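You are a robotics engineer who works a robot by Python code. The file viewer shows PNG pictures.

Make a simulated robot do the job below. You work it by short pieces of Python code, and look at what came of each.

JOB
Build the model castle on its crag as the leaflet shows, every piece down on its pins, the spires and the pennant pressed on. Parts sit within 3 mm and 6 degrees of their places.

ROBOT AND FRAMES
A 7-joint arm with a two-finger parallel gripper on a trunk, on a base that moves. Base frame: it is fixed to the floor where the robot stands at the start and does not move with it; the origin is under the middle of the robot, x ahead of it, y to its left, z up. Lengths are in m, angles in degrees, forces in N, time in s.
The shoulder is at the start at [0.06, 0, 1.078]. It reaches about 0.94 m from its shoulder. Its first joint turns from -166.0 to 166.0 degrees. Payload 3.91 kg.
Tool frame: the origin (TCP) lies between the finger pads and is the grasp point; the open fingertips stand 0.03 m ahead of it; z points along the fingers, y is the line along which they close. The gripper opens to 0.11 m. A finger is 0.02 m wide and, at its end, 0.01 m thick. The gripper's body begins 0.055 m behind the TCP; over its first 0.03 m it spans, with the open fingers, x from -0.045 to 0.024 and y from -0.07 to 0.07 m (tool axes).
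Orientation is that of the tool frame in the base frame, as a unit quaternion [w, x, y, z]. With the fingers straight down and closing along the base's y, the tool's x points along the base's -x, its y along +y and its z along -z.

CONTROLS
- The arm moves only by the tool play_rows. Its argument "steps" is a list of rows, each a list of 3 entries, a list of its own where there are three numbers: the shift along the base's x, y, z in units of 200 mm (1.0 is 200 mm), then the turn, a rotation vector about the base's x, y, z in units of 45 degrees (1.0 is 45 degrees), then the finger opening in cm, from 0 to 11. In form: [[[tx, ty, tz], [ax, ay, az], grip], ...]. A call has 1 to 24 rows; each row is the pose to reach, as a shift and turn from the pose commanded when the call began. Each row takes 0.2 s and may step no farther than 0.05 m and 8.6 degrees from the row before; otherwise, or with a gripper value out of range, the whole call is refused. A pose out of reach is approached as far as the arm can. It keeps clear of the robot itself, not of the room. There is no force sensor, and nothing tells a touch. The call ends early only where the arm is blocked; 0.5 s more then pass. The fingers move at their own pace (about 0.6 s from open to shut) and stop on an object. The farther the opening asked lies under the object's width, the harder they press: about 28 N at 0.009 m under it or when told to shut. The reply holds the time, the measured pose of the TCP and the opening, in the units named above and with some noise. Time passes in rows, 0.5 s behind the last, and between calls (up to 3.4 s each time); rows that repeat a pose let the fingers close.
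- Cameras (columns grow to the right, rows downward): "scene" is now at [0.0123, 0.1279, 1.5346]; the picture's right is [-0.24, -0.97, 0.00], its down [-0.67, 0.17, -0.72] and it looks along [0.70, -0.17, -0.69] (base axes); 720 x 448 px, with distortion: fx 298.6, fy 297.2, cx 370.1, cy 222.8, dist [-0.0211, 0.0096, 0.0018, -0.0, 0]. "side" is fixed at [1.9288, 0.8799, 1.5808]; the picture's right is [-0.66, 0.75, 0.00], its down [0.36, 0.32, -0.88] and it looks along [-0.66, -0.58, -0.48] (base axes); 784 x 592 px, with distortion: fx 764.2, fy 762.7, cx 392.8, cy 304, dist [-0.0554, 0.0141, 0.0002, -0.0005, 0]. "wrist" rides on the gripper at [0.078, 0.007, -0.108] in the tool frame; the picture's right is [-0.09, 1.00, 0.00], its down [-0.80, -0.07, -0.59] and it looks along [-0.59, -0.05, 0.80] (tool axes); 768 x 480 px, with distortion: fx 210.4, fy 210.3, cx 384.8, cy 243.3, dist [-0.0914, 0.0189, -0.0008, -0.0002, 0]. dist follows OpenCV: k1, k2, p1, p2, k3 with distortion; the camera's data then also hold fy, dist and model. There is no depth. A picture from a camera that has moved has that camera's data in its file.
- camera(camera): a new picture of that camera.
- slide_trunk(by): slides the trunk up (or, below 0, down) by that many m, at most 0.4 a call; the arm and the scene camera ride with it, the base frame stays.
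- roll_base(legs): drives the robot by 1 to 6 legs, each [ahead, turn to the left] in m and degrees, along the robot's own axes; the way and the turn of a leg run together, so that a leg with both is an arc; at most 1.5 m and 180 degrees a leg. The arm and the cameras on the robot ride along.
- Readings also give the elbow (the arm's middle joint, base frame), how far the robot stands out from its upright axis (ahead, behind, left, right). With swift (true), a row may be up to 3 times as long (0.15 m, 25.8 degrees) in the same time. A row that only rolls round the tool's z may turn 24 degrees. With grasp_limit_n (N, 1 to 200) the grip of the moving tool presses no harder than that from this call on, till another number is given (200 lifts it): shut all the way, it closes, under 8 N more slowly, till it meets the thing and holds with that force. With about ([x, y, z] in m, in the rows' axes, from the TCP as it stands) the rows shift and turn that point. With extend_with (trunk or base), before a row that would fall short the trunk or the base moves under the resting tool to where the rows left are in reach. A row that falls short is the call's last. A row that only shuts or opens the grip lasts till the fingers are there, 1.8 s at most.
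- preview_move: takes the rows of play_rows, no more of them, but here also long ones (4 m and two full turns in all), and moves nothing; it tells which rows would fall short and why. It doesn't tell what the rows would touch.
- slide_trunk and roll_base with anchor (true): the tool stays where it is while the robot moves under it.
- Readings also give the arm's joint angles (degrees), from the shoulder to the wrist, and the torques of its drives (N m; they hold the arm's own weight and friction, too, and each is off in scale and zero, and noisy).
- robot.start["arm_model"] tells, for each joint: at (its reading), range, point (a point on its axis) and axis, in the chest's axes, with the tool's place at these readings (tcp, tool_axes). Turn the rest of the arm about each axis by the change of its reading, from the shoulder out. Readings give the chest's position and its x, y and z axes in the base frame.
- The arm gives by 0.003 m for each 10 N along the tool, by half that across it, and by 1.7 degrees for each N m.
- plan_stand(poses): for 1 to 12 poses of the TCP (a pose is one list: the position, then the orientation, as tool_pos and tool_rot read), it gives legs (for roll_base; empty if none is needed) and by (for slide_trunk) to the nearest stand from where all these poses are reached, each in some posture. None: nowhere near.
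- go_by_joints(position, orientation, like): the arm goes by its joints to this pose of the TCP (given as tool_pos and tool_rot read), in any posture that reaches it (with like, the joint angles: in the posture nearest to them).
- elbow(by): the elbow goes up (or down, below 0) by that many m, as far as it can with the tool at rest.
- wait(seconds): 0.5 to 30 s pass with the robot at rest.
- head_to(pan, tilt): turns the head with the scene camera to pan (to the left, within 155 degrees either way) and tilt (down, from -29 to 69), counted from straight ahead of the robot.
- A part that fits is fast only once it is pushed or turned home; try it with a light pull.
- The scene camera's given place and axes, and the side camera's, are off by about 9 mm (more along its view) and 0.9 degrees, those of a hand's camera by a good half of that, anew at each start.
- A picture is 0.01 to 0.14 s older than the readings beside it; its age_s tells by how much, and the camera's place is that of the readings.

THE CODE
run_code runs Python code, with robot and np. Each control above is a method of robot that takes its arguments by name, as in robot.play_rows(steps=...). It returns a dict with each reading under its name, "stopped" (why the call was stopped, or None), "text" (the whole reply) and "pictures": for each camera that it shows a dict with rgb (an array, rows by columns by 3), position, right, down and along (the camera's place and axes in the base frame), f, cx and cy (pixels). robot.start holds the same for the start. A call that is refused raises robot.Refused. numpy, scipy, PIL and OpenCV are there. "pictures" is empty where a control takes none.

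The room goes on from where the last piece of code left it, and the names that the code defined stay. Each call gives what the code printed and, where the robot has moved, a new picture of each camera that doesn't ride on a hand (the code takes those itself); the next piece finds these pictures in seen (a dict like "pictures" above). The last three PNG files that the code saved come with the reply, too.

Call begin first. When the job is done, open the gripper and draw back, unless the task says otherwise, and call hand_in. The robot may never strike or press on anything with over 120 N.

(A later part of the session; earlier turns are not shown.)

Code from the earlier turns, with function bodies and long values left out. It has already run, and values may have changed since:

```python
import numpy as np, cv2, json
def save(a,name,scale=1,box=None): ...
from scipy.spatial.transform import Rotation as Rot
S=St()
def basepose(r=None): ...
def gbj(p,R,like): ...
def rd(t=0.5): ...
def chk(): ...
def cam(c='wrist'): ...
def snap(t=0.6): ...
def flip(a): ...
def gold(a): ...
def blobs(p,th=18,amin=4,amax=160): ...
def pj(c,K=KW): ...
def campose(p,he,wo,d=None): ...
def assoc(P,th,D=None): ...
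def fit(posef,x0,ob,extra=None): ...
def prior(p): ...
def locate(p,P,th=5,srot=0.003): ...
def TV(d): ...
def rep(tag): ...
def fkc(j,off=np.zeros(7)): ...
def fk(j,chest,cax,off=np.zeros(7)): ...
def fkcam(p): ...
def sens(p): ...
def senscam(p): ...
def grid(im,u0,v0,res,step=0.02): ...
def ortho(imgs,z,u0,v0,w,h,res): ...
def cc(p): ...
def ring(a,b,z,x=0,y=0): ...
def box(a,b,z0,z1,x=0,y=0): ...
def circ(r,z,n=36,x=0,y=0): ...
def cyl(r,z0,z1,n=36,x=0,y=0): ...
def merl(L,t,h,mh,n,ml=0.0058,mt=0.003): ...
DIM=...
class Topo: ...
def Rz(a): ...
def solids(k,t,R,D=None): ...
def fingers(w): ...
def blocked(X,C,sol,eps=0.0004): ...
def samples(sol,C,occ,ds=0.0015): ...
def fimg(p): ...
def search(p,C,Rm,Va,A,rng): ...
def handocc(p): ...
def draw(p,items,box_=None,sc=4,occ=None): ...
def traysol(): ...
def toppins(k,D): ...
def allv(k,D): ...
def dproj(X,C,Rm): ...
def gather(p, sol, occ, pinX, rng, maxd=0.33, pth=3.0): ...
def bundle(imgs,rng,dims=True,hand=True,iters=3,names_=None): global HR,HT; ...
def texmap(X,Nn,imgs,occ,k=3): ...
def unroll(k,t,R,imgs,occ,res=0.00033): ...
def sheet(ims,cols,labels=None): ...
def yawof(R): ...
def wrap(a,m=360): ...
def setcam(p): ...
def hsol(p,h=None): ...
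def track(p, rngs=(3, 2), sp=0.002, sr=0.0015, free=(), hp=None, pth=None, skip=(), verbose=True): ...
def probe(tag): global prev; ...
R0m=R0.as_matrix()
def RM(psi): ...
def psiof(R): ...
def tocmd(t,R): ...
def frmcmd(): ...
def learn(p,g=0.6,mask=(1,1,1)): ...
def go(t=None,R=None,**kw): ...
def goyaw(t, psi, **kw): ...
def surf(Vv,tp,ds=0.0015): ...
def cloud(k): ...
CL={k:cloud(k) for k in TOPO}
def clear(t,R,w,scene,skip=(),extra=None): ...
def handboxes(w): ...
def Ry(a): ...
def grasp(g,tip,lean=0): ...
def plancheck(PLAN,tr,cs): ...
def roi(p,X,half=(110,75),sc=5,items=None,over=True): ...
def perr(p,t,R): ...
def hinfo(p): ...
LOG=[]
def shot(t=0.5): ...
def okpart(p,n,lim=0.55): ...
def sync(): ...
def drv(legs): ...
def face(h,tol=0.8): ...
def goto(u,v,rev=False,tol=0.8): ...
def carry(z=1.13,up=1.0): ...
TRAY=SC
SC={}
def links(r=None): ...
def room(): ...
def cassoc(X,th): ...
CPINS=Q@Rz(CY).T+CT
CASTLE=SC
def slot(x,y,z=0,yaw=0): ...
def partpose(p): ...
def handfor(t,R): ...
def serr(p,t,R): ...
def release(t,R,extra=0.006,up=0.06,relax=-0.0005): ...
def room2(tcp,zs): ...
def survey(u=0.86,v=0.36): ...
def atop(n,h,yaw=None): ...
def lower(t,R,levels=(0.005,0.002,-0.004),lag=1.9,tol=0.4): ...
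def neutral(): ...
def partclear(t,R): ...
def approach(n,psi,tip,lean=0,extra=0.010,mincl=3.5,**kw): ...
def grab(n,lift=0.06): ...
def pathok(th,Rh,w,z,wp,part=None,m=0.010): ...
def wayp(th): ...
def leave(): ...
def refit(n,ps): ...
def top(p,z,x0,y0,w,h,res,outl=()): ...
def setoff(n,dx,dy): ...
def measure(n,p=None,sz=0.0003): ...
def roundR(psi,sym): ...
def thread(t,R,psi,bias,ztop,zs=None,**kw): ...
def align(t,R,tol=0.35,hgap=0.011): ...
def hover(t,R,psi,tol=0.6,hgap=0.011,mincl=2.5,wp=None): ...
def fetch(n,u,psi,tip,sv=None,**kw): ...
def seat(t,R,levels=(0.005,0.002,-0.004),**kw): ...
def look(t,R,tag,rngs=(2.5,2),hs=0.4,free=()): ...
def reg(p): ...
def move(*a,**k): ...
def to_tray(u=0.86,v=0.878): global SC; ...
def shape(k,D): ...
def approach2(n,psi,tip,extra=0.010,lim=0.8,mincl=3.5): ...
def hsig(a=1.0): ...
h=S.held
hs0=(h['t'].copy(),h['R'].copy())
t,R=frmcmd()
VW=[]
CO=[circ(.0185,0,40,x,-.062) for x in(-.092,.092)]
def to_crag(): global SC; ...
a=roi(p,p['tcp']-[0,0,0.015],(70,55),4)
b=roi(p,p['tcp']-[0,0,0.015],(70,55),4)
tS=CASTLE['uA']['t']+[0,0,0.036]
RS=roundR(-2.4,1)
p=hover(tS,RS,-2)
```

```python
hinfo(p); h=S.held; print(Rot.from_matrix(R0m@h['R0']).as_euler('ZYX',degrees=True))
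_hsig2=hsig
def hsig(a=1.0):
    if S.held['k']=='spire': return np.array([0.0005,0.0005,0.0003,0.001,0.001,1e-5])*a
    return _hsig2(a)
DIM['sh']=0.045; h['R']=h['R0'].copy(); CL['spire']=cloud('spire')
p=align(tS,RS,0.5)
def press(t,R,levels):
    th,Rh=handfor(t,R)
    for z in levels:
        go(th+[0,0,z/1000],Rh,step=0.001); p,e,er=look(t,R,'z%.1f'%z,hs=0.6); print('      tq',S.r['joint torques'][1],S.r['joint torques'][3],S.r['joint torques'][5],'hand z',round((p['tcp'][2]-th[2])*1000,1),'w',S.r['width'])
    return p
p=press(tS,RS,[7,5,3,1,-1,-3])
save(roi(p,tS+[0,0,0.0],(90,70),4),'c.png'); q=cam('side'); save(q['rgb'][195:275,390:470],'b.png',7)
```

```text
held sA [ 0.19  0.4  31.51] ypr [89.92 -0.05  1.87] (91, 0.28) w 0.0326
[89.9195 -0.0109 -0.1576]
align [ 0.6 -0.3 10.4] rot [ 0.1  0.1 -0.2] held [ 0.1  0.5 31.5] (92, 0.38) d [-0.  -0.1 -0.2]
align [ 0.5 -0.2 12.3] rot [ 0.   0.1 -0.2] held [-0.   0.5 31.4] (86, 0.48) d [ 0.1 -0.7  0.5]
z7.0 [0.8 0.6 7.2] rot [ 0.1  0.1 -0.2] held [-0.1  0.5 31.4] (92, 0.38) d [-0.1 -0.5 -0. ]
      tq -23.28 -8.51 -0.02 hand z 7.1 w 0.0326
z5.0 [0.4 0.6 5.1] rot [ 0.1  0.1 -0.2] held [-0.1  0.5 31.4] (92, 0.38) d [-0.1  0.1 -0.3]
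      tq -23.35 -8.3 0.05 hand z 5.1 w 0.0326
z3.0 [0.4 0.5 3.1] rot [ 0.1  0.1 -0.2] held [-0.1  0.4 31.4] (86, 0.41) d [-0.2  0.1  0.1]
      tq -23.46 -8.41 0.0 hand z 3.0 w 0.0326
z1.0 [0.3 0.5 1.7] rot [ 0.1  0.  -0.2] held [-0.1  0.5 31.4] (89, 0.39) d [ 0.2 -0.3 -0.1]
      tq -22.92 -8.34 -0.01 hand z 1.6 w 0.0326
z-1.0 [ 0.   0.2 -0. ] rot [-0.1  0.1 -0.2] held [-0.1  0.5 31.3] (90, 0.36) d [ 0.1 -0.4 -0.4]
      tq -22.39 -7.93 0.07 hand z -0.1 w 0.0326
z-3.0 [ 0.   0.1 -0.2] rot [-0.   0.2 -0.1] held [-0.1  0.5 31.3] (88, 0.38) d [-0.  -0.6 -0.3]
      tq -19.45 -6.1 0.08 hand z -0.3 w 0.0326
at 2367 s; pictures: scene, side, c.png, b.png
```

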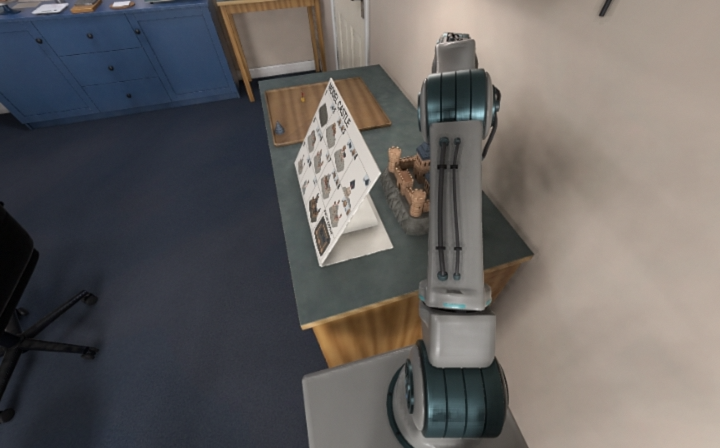

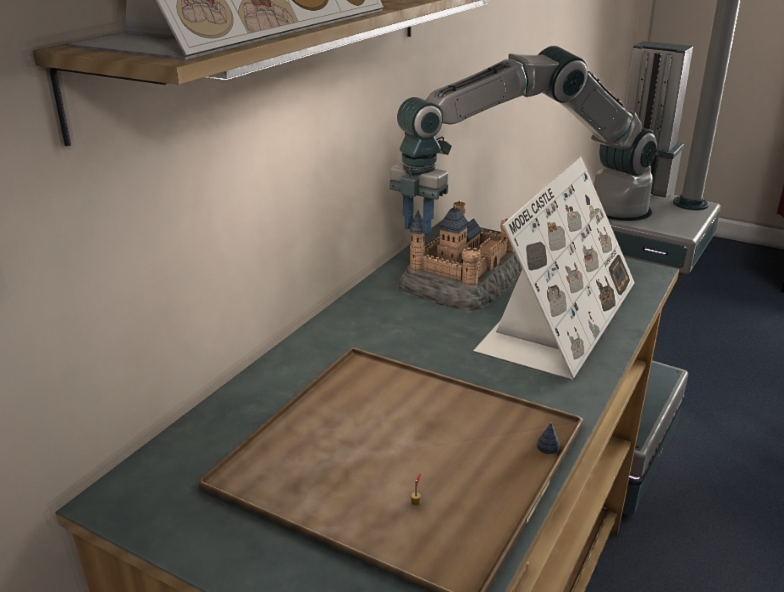

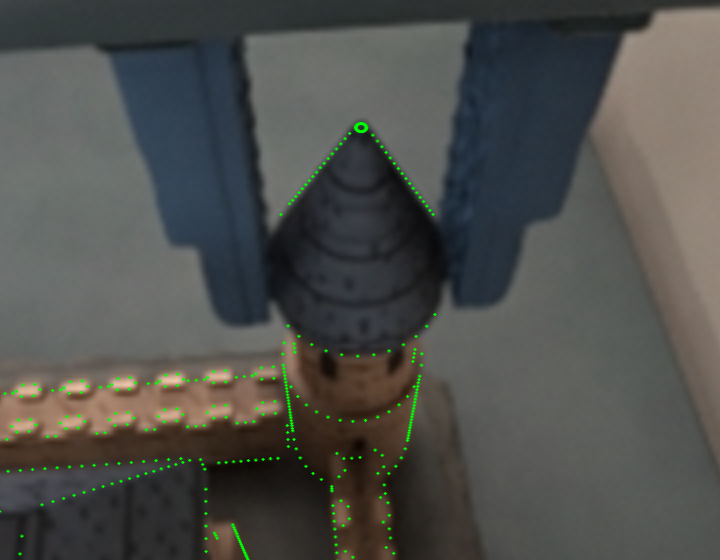

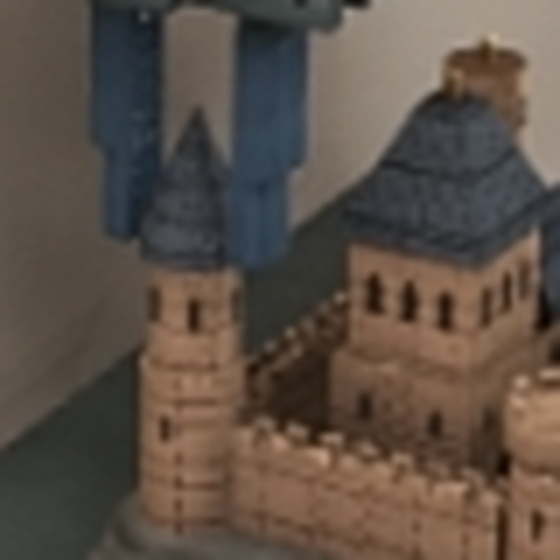

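```python
import inspect
s0=cam('side')['rgb'][195:275,390:470].copy()
p=press(tS,RS,[-5,-7])
s1=cam('side')['rgb'][195:275,390:470].copy()
save(np.hstack([s0,s1]),'a.png',8)
save(roi(p,tS+[0,0,0.0],(130,90),3),'b.png')
```

```text
z-5.0 [ 0.5  0.1 -0.1] rot [ 0.   0.5 -0.1] held [-0.1  0.5 31.3] (94, 0.36) d [-0.7  1.3 -0.2]
      tq -16.92 -5.0 0.33 hand z -0.1 w 0.0326
z-7.0 [ 0.5  0.3 -0.1] rot [-0.1  0.4 -0.2] held [-0.   0.5 31.3] (89, 0.39) d [-0.3  1.   0.3]
      tq -15.0 -3.61 0.06 hand z -0.1 w 0.0326
at 2369 s; pictures: scene, side, a.png, b.png
```

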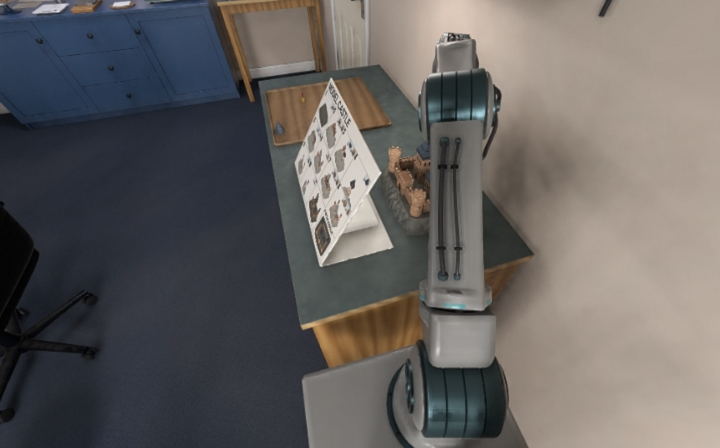

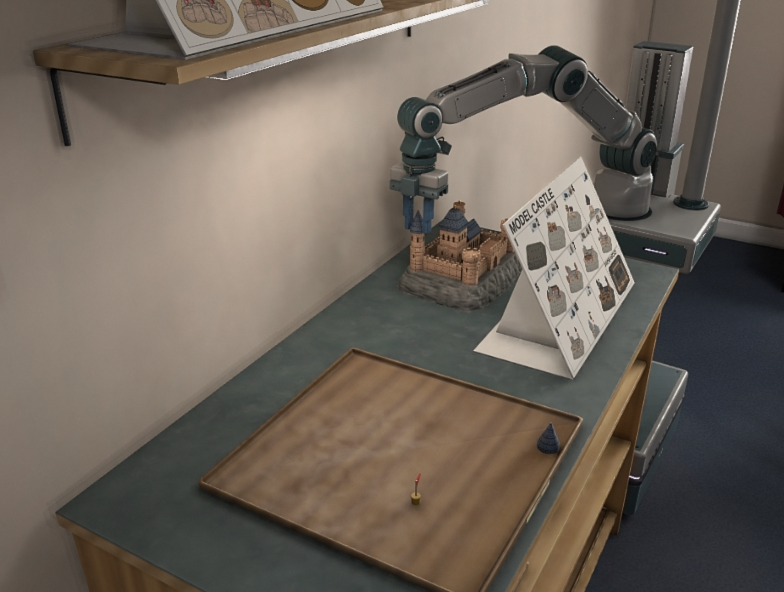

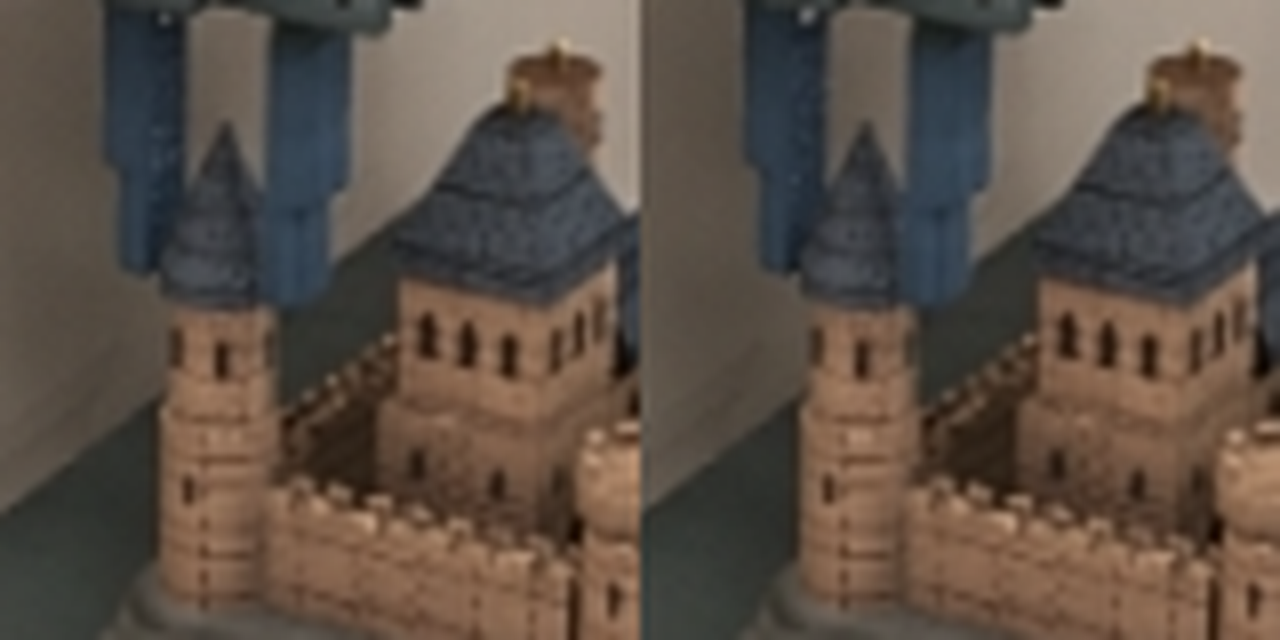

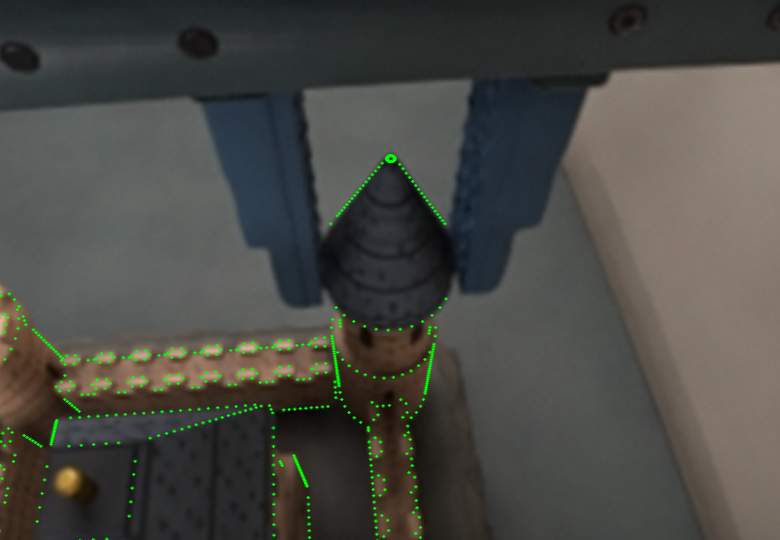

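```python
def sidez(n=3,box=(195,275,390,470)):
    return np.mean([cam('side')['rgb'][box[0]:box[1],box[2]:box[3]].astype(float) for i in range(n)],0).astype(np.uint8)
p=press(tS,RS,[-9,-4,-1])
s0=sidez(); w0=roi(p,tS+[0,0,-0.01],(60,60),5,over=False)
p=press(tS,RS,[0.5,2,3.5])
s1=sidez(); w1=roi(p,tS+[0,0,-0.01],(60,60),5,over=False)
save(np.hstack([s0,s1]),'a.png',8)
save(np.hstack([w0,w1]),'b.png')
```

```text
z-9.0 [ 0.6  0.1 -0.2] rot [ 0.1  0.5 -0.2] held [-0.   0.5 31.3] (86, 0.38) d [-0.5  0.7 -0.2]
      tq -14.27 -2.73 0.14 hand z -0.2 w 0.0326
z-4.0 [ 0.3 -0.  -0.2] rot [ 0.   0.3 -0.1] held [-0.   0.5 31.3] (89, 0.41) d [-0.7  0.3 -0.2]
      tq -18.3 -5.41 0.08 hand z -0.2 w 0.0326
z-1.0 [ 0.2 -0.  -0.3] rot [-0.1  0.1 -0.1] held [-0.   0.5 31.2] (87, 0.38) d [-0.3 -0.3  0.2]
      tq -21.18 -7.23 0.12 hand z -0.3 w 0.0326
z0.5 [ 0.2 -0.1 -0.2] rot [-0.   0.  -0.1] held [ 0.   0.5 31.2] (88, 0.38) d [-0.1 -0.  -0. ]
      tq -22.74 -7.97 0.04 hand z -0.2 w 0.0326
z2.0 [0.4 0.7 2.5] rot [ 0.2  0.1 -0.1] held [ 0.   0.5 31.2] (92, 0.4) d [-0.1  0.5 -0. ]
      tq -23.23 -8.35 0.04 hand z 2.5 w 0.0326
z3.5 [0.7 0.6 4.3] rot [ 0.1  0.  -0.1] held [ 0.   0.5 31.2] (88, 0.41) d [ 0.9 -0.3  0.3]
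      tq -23.29 -8.42 0.04 hand z 4.3 w 0.0326
at 2377 s; pictures: scene, side, a.png, b.png
```

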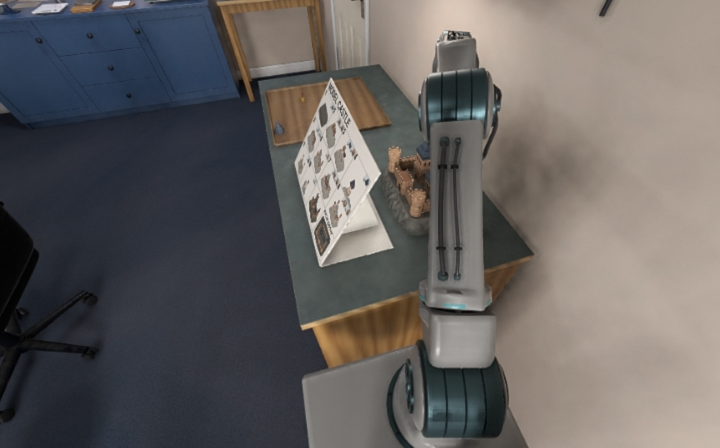

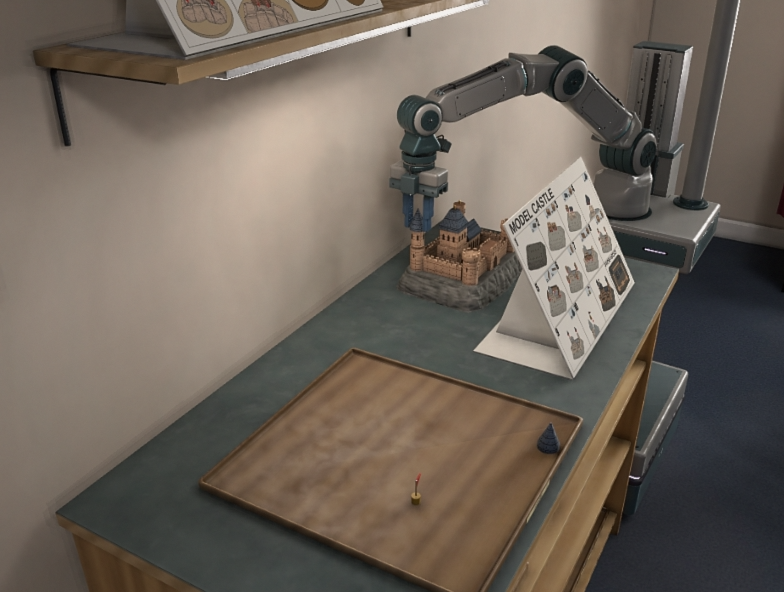

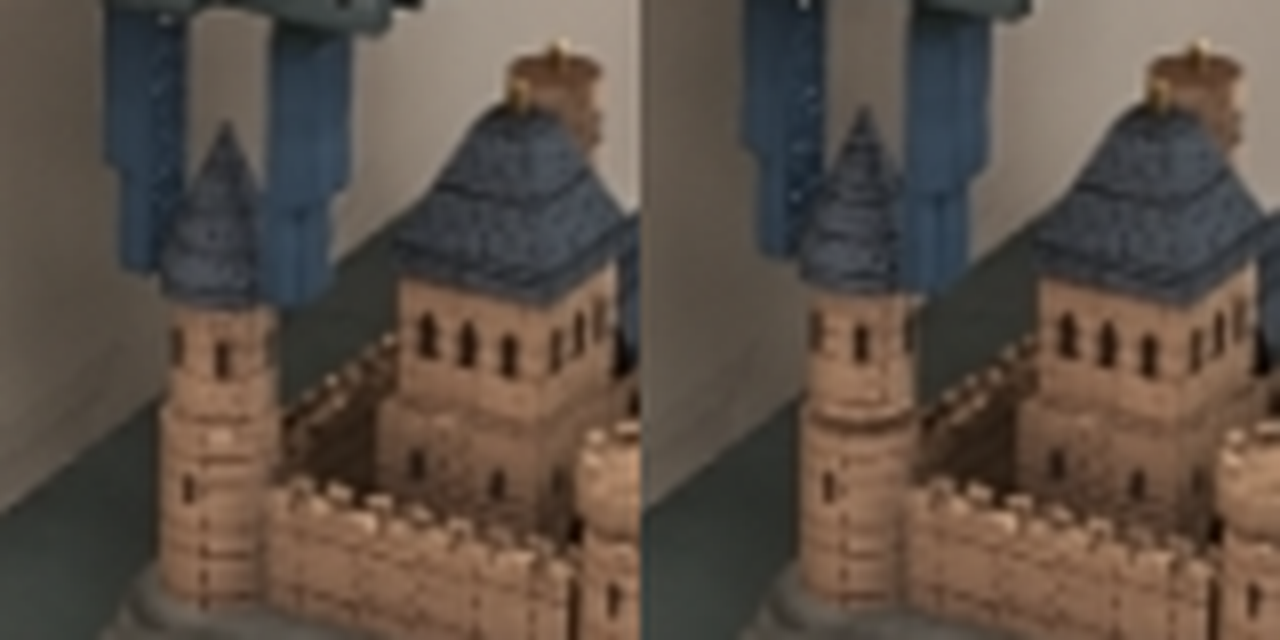

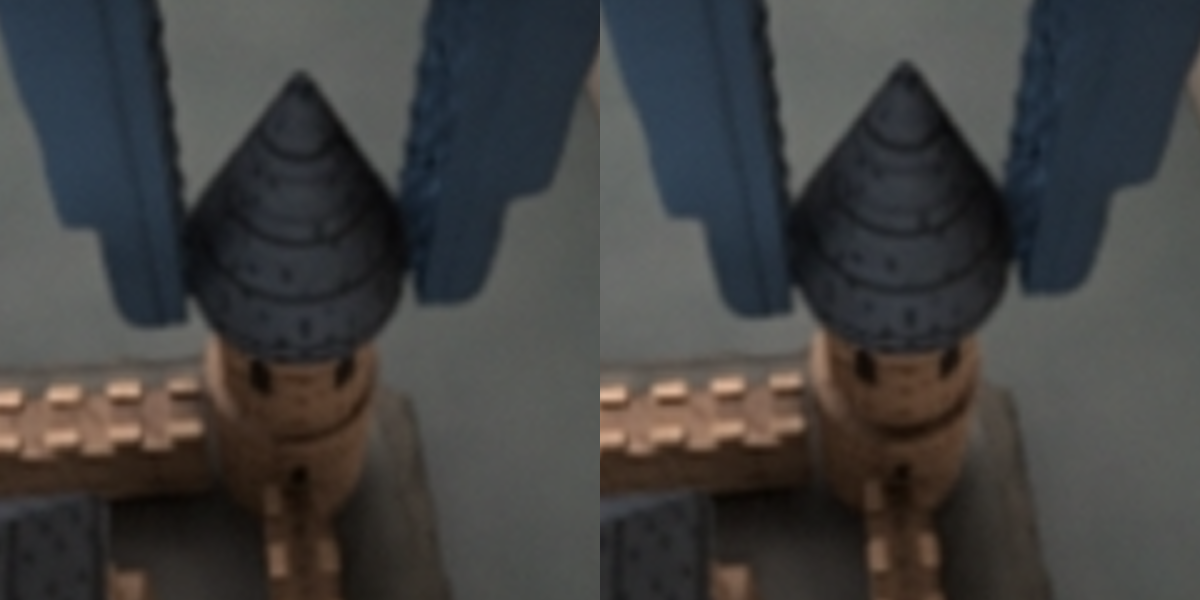

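```python
p=press(tS,RS,[2,0,-3,-6,-2])
p=release(tS,RS,up=0.05)
print(room())
save(sidez(),'a.png',8)
save(roi(p,tS+[0,0,0.0],(130,90),3),'b.png')
```

```text
z2.0 [ 1.3 -0.5  1.5] rot [ 0.  -0.  -0.1] held [ 0.   0.5 31.2] (88, 0.41) d [ 0.2 -0.5  0.6]
      tq -22.98 -8.09 0.0 hand z 1.5 w 0.0326
z0.0 [1.1 0.4 0.4] rot [ 0.   0.  -0.1] held [ 0.   0.5 31.2] (90, 0.38) d [-0.1  0.4 -0.5]
      tq -22.92 -8.14 0.01 hand z 0.4 w 0.0326
z-3.0 [ 1.  -0.1 -0. ] rot [ 0.   0.2 -0.2] held [ 0.   0.5 31.2] (88, 0.41) d [ 0.3  0.2 -0.7]
      tq -19.31 -6.12 0.05 hand z -0.0 w 0.0326
z-6.0 [ 1. -0.  0.] rot [-0.1  0.3 -0.1] held [ 0.   0.5 31.1] (86, 0.4) d [ 0.1 -0.8  0.5]
      tq -16.4 -4.35 -0.04 hand z -0.0 w 0.0326
z-2.0 [ 0.7 -0.3  0.3] rot [ 0.   0.1 -0.1] held [ 0.   0.5 31.1] (89, 0.41) d [-0.1 -0.8  0.5]
      tq -20.48 -6.82 -0.06 hand z 0.2 w 0.0326
placed sA [ 0.72  0.14 -0.08] [ 0.   -0.04 -0.  ] (113, 0.3) sd [0.23 0.18 0.29]
axis-dist shelf 0.136 leaflet 0.170 wall 0.128
at 2389 s; pictures: scene, side, a.png, b.png
```

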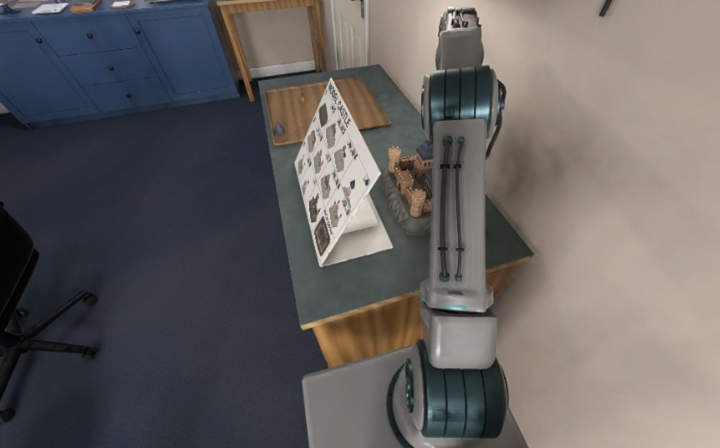

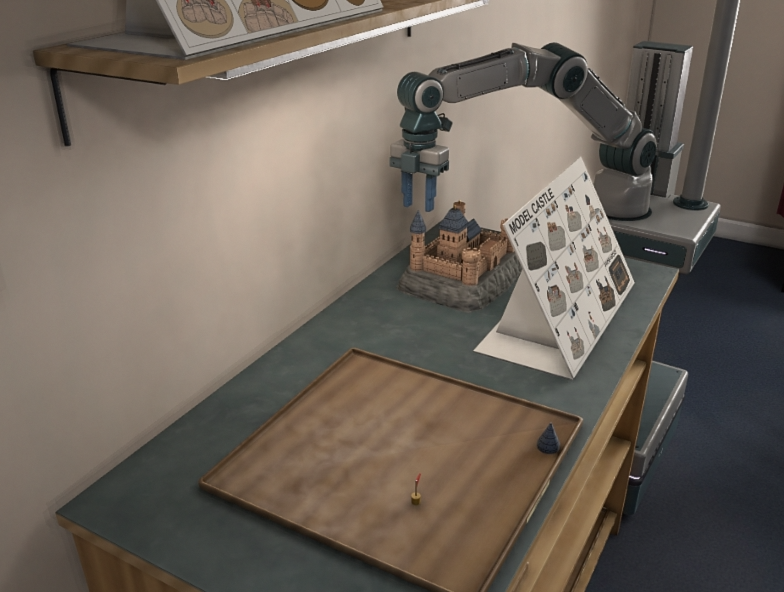

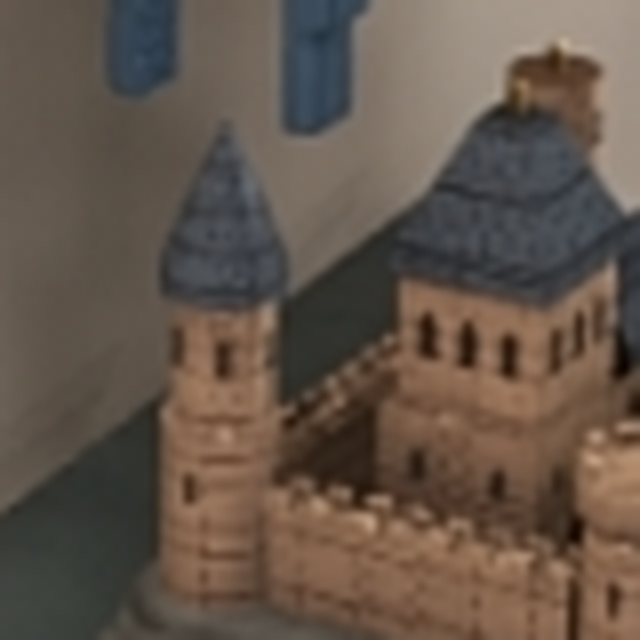

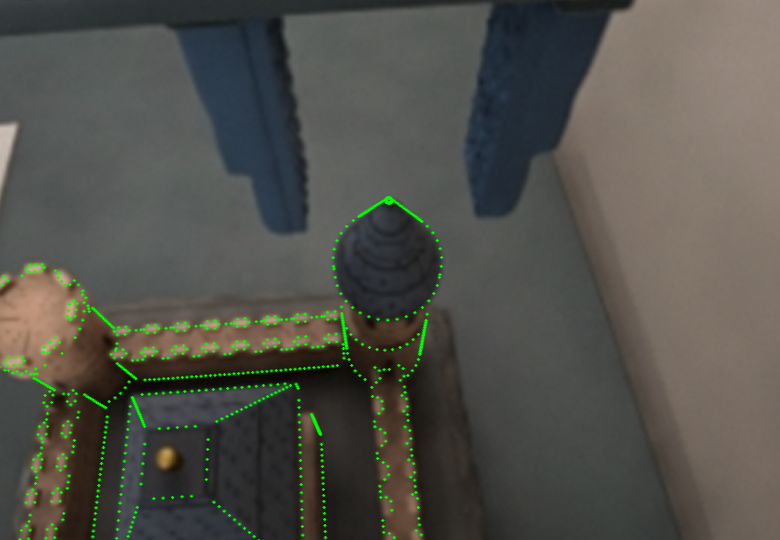

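```python
to_tray(0.80,0.935); neutral()
print(TRAY.keys(), TRAY['sB']['t'], TRAY['flag'])
p=approach2('sB',-90,(0,0,.0018))
save(roi(p,TRAY['sB']['t']+[0,0,0.02],(130,90),3),'a.png')
```

```text
[[-0.191, 0.967, 64.586], [0.81, 0.965, -0.891]] [  0.8109   0.9347 -88.7009]
dict_keys(['sB', 'flag']) [0.7483 0.5474 0.8256] {'k': 'flag', 't': array([0.9531, 0.4271, 0.8256]), 'R': array([[-0.9816,  0.1908,  0.    ],
       [-0.1908, -0.9816,  0.    ],
       [ 0.    ,  0.    ,  1.    ]])}
clear ('rim', 'tip', np.float64(12.6)) part [0.7483 0.5476 0.8256] (68, 0.24) [ 0.  -0.2  0.2]
above [-0.2 -0.2 47.5] (112, 0.24) [-0.4  0.2 -0. ]
at [-0.59  0.57  0.06] [-0.08 -0.21 -0.2 ] (106, 0.36) [-0.3 -0.1  0.1]
at 2427 s; pictures: scene, side, a.png
```

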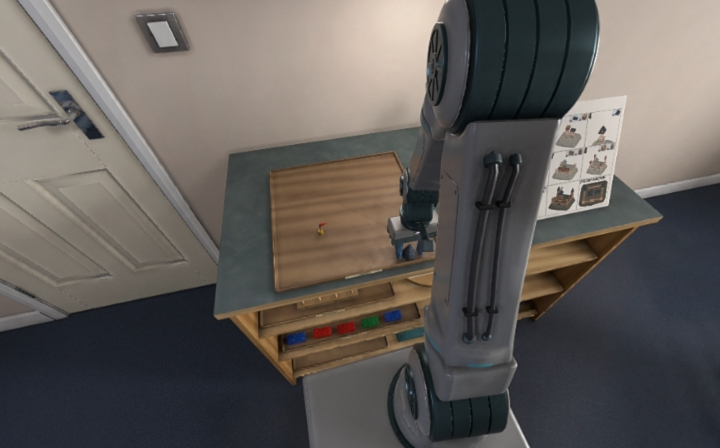

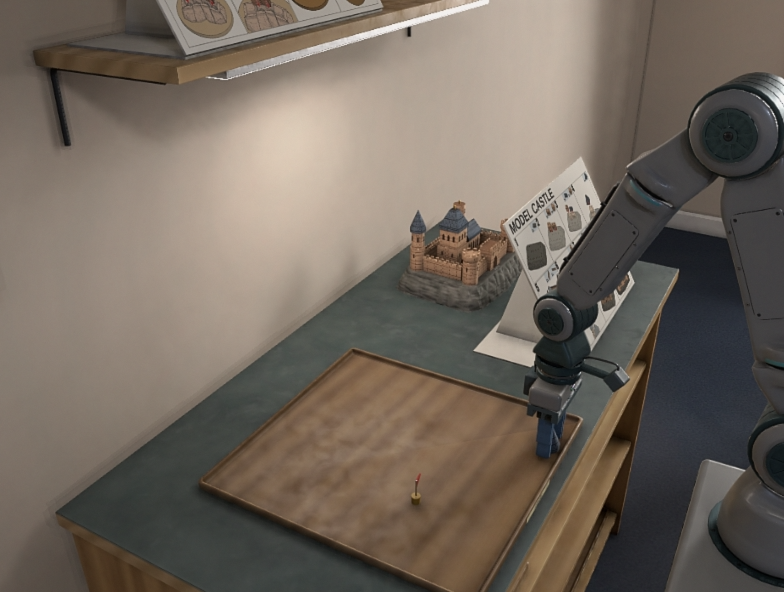

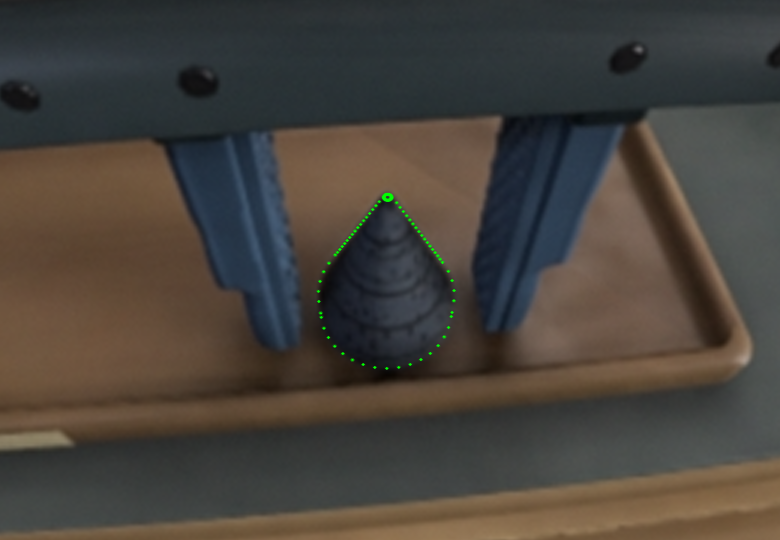

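```python
p=grab('sB',0.06)
save(roi(p,p['tcp']+[0,0,-0.015],(130,90),3),'a.png')
```

```text
width 0.0322 held prior [-0.525   0.8751 31.8637]
held sB [-0.75  0.42 31.86] ypr [90.2   0.21  0.08] (89, 0.31) w 0.0322
at 2432 s; pictures: scene, side, a.png
```

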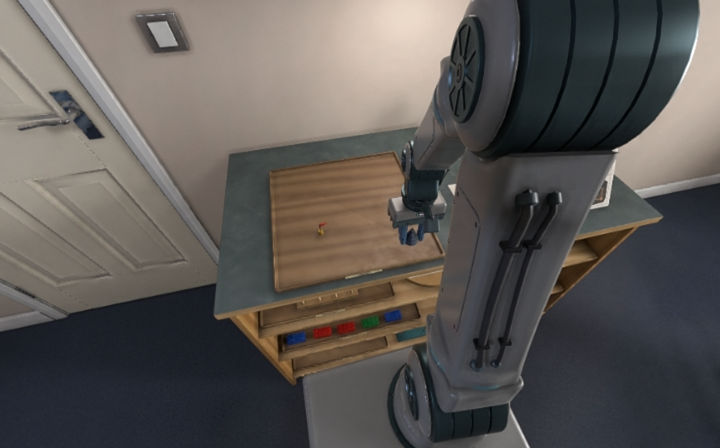

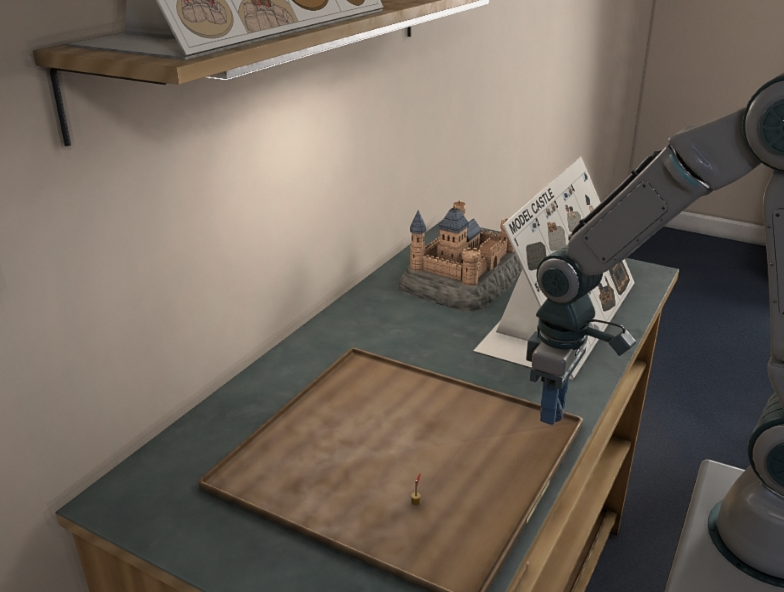

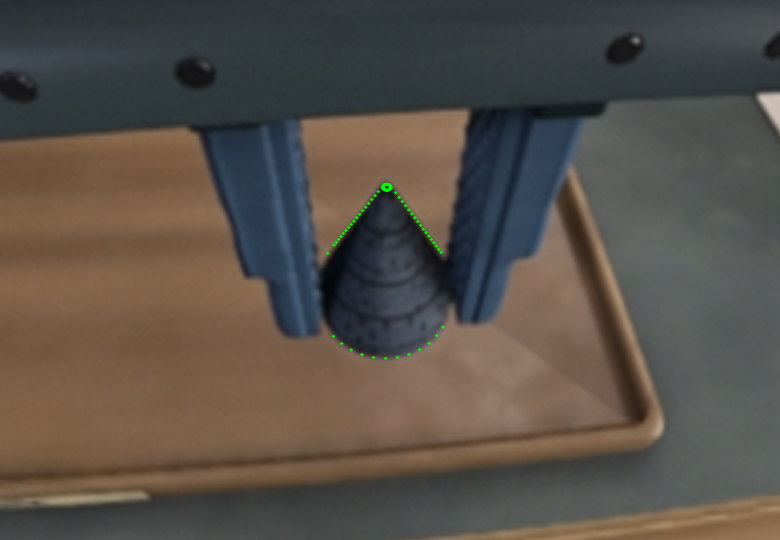

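```python
to_crag(); tS=CASTLE['uB']['t']+[0,0,0.036]; RS=roundR(-2.4,1)
print(tS, CASTLE['tA']['t'], CASTLE['uB'].get('slot'))
p=hover(tS,RS,-2)
print(room())
save(roi(p,tS+[0,0,0.0],(130,90),3),'a.png')
```

```text
[-0.47, 0.398, 61.522] [-0.2925  0.3909 -2.4502]
[0.1837 0.1244 0.9516] [0.1835 0.1242 0.8656] (array([0.1835, 0.1242, 0.9156]), array([[-0.8444, -0.5357,  0.    ],
       [ 0.5357, -0.8444,  0.    ],
       [ 0.    ,  0.    ,  1.    ]]))
zs 1.023 hand clear ('uB', 'tip', np.float64(5.9)) part clear [(2.0, 'uB'), (37.9, 'tA')]
axis-dist shelf 0.101 leaflet 0.254 wall 0.135 [15.5, 20.4, -18.3, 97.8, 7.4, 62.9, -36.2]
high [ 1.8 -1.1 39.3] rot [-0.   0.2  0.2] held [-0.7  0.4 31.9] (94, 0.42) d [-0.3  0.8 -0.2]
+16 [ 0.3  0.9 16.3] rot [-0.1 -0.1 -0.1] held [-0.7  0.3 31.9] (92, 0.38) d [-0.4  0.6  0.1]
align [ 0.1 -0.5 11.3] rot [-0.1 -0.1 -0.1] held [-0.7  0.4 31.9] (93, 0.47) d [-0.3  0.4 -0.1]
axis-dist shelf 0.115 leaflet 0.241 wall 0.133
at 2467 s; pictures: scene, side, a.png
```

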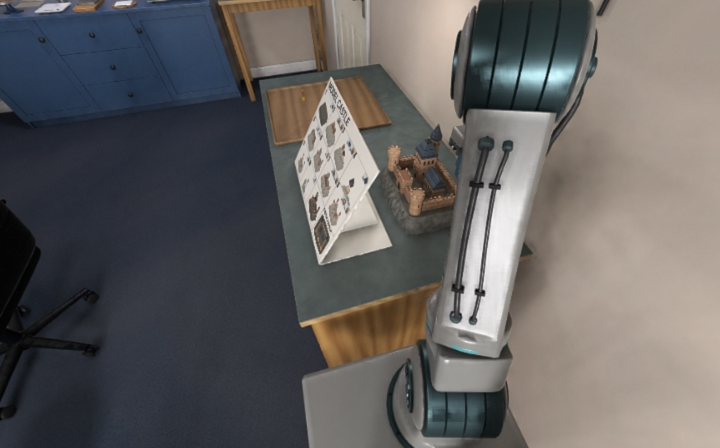

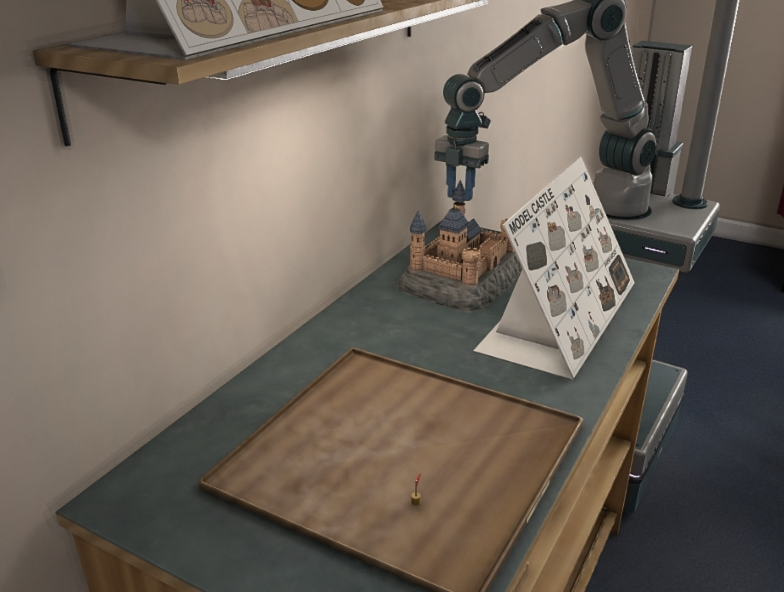

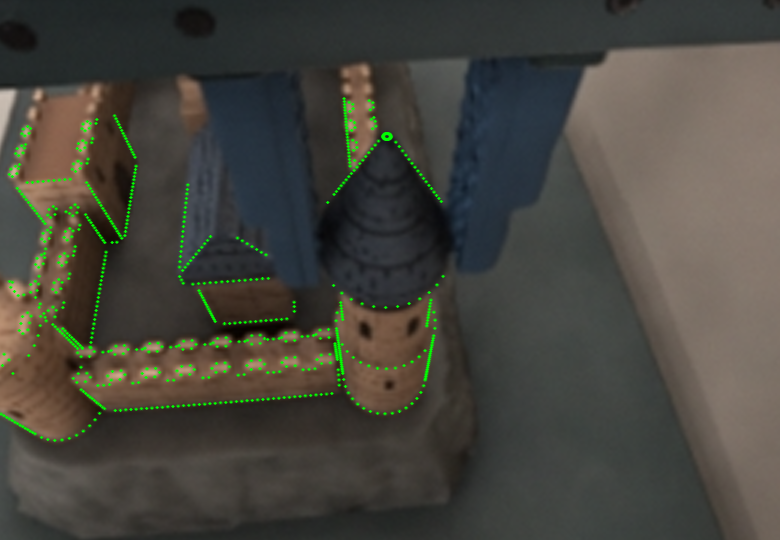

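```python
p=press(tS,RS,[8,6,4])
save(roi(p,tS+[0,0,0.0],(130,90),3),'a.png')
```

```text
z8.0 [-0.4 -0.4  8. ] rot [-0.1 -0.1 -0.1] held [-0.6  0.5 31.9] (93, 0.56) d [-0.6  0.5  0. ]
      tq -16.02 -8.02 0.02 hand z 8.0 w 0.0322
z6.0 [-0.5 -0.4  6.3] rot [-0.2 -0.1 -0.1] held [-0.7  0.5 31.9] (93, 0.43) d [ 0.1 -0.1  0.2]
      tq -15.69 -7.82 -0.03 hand z 6.3 w 0.0322
z4.0 [-0.7 -0.4  4.7] rot [-0.2 -0.1 -0.1] held [-0.7  0.5 31.9] (93, 0.42) d [-0.3  0.  -0.1]
      tq -15.75 -7.84 -0.06 hand z 4.8 w 0.0322
at 2471 s; pictures: scene, side, a.png
```

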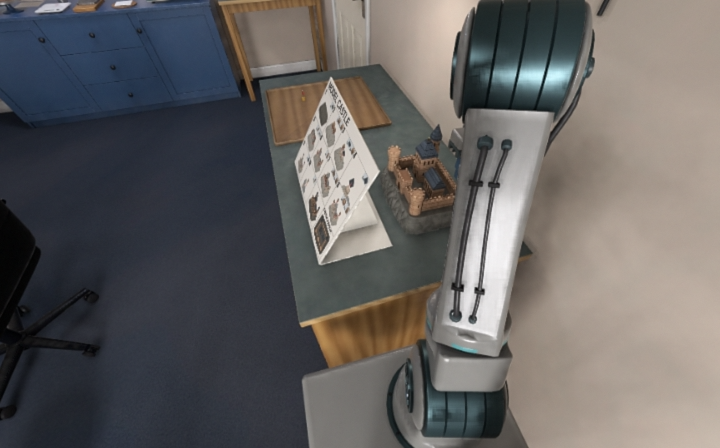

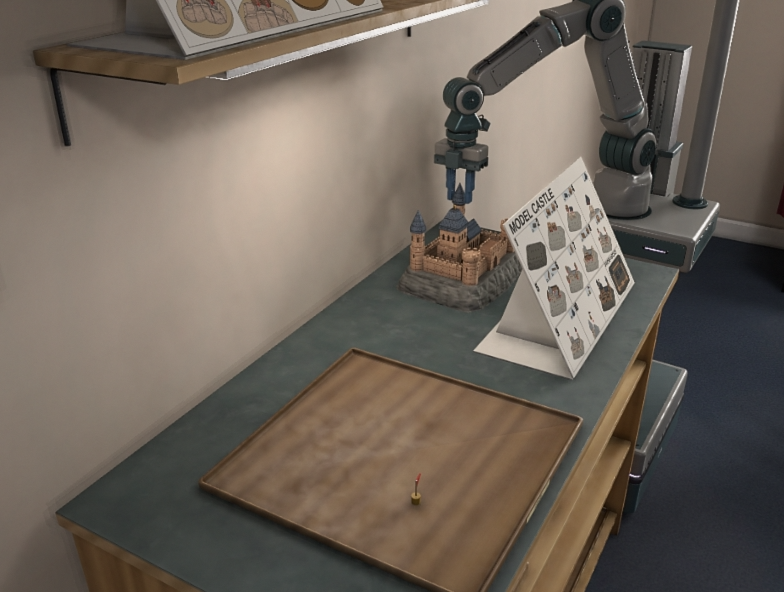

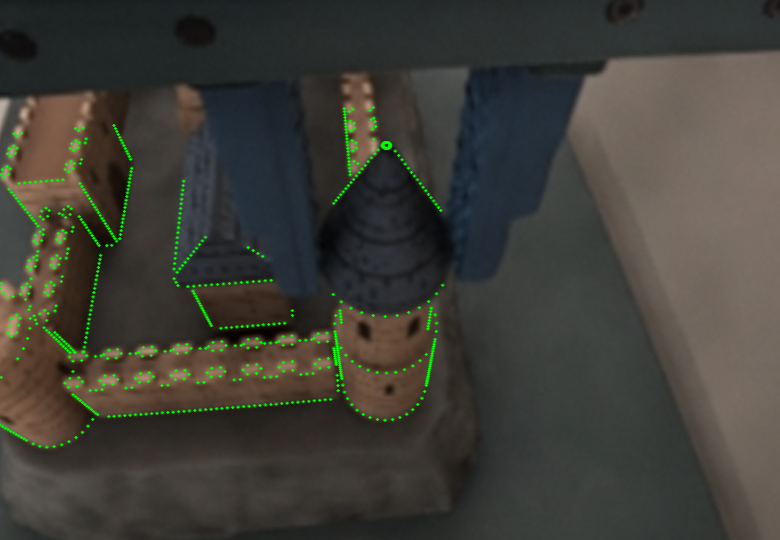

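```python
p=press(tS,RS,[2,0.5,-1,-3,-5,-7,-9])
save(roi(p,tS+[0,0,0.0],(130,90),3),'a.png')
```

```text
z2.0 [ 0.3 -0.2  2.4] rot [-0.1 -0.1 -0.1] held [-0.8  0.5 31.9] (91, 0.38) d [-0.5 -0.1  0.3]
      tq -15.57 -7.75 0.04 hand z 2.4 w 0.0322
z0.5 [ 0.3 -0.1  0.8] rot [-0.1 -0.1 -0.1] held [-0.9  0.4 31.9] (94, 0.37) d [-0.5  0.1  0.1]
      tq -15.35 -7.48 0.1 hand z 0.7 w 0.0322
z-1.0 [ 0.3 -0.   0.7] rot [-0.1 -0.1 -0.1] held [-0.8  0.4 31.9] (91, 0.28) d [-0.2 -0.   0. ]
      tq -15.48 -7.74 0.08 hand z 0.7 w 0.0322
z-3.0 [0.  0.  0.8] rot [-0.1  0.  -0.1] held [-0.8  0.4 31.9] (93, 0.34) d [-0.2  0.1 -0. ]
      tq -13.32 -6.36 0.05 hand z 0.8 w 0.0322
z-5.0 [0.  0.1 0.8] rot [-0.1  0.1 -0.1] held [-0.7  0.4 31.9] (93, 0.42) d [-0.4  0.2  0.2]
      tq -10.71 -4.13 -0.18 hand z 0.8 w 0.0322
z-7.0 [ 0.1 -0.2  0.7] rot [ 0.1  0.1 -0.2] held [-0.7  0.4 31.9] (94, 0.44) d [-0.3  0.3 -0.3]
      tq -8.96 -2.9 -0.12 hand z 0.7 w 0.0322
z-9.0 [-0.6  0.2  0.4] rot [ 0.1  0.3 -0.2] held [-0.7  0.3 31.9] (93, 0.51) d [ 0.4 -0.6  0.1]
      tq -6.42 -1.72 -0.5 hand z 0.4 w 0.0323
at 2479 s; pictures: scene, side, a.png
```

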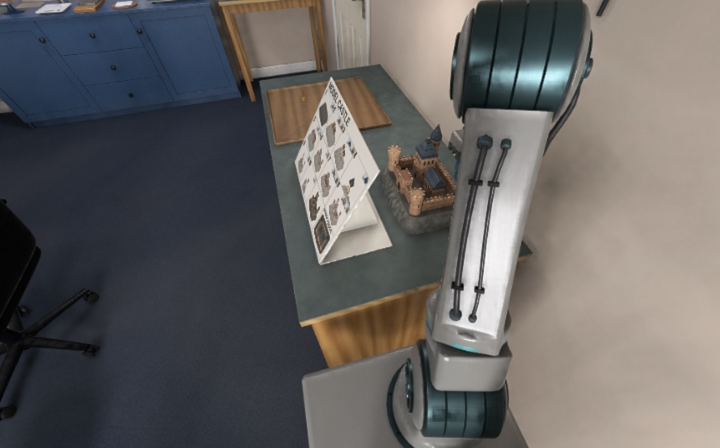

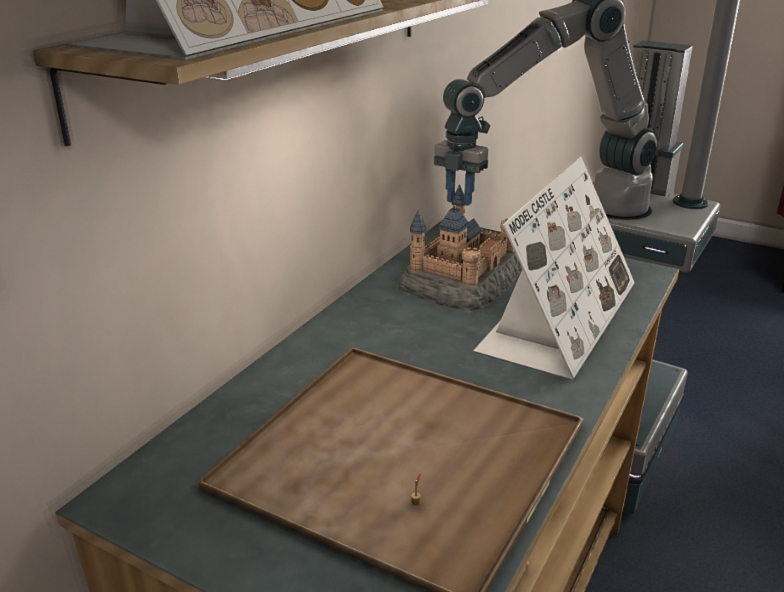

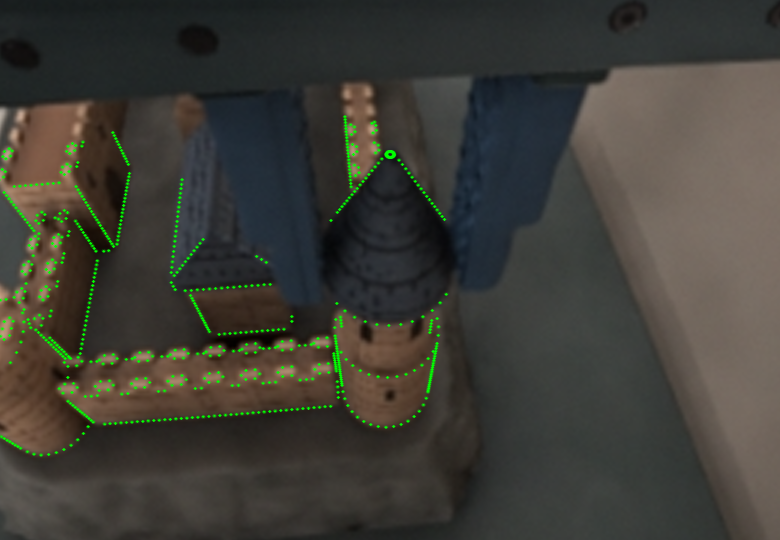

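```python
p=press(tS,RS,[-4,-1])
s0=sidez(box=(170,250,420,500)); w0=roi(p,tS+[0,0,-0.01],(60,60),5,over=False)
p=press(tS,RS,[1.5,3.5])
s1=sidez(box=(170,250,420,500)); w1=roi(p,tS+[0,0,-0.01],(60,60),5,over=False)
save(np.hstack([s0,s1]),'a.png',8)
save(np.hstack([w0,w1]),'b.png')
```

```text
z-4.0 [-0.7  0.2  0.4] rot [ 0.1  0.1 -0.2] held [-0.7  0.3 32. ] (93, 0.47) d [ 0.7 -0.3  0.6]
      tq -10.83 -4.36 -0.07 hand z 0.5 w 0.0323
z-1.0 [-0.1 -0.2  0.6] rot [-0.1  0.1 -0.1] held [-0.8  0.3 31.9] (93, 0.45) d [ 0.  -0.2 -0.1]
      tq -14.16 -6.82 0.23 hand z 0.6 w 0.0323
z1.5 [ 0.  -0.2  2.2] rot [-0.1 -0.1 -0.1] held [-0.9  0.4 31.9] (93, 0.59) d [ 0.3 -0.   0.2]
      tq -15.44 -7.92 0.08 hand z 2.2 w 0.0323
z3.5 [-0.2 -0.3  3.9] rot [-0.1 -0.2 -0.1] held [-0.9  0.4 31.9] (93, 0.59) d [ 0.3 -0.1  0.4]
      tq -15.57 -7.99 0.02 hand z 3.9 w 0.0323
at 2485 s; pictures: scene, side, a.png, b.png
```

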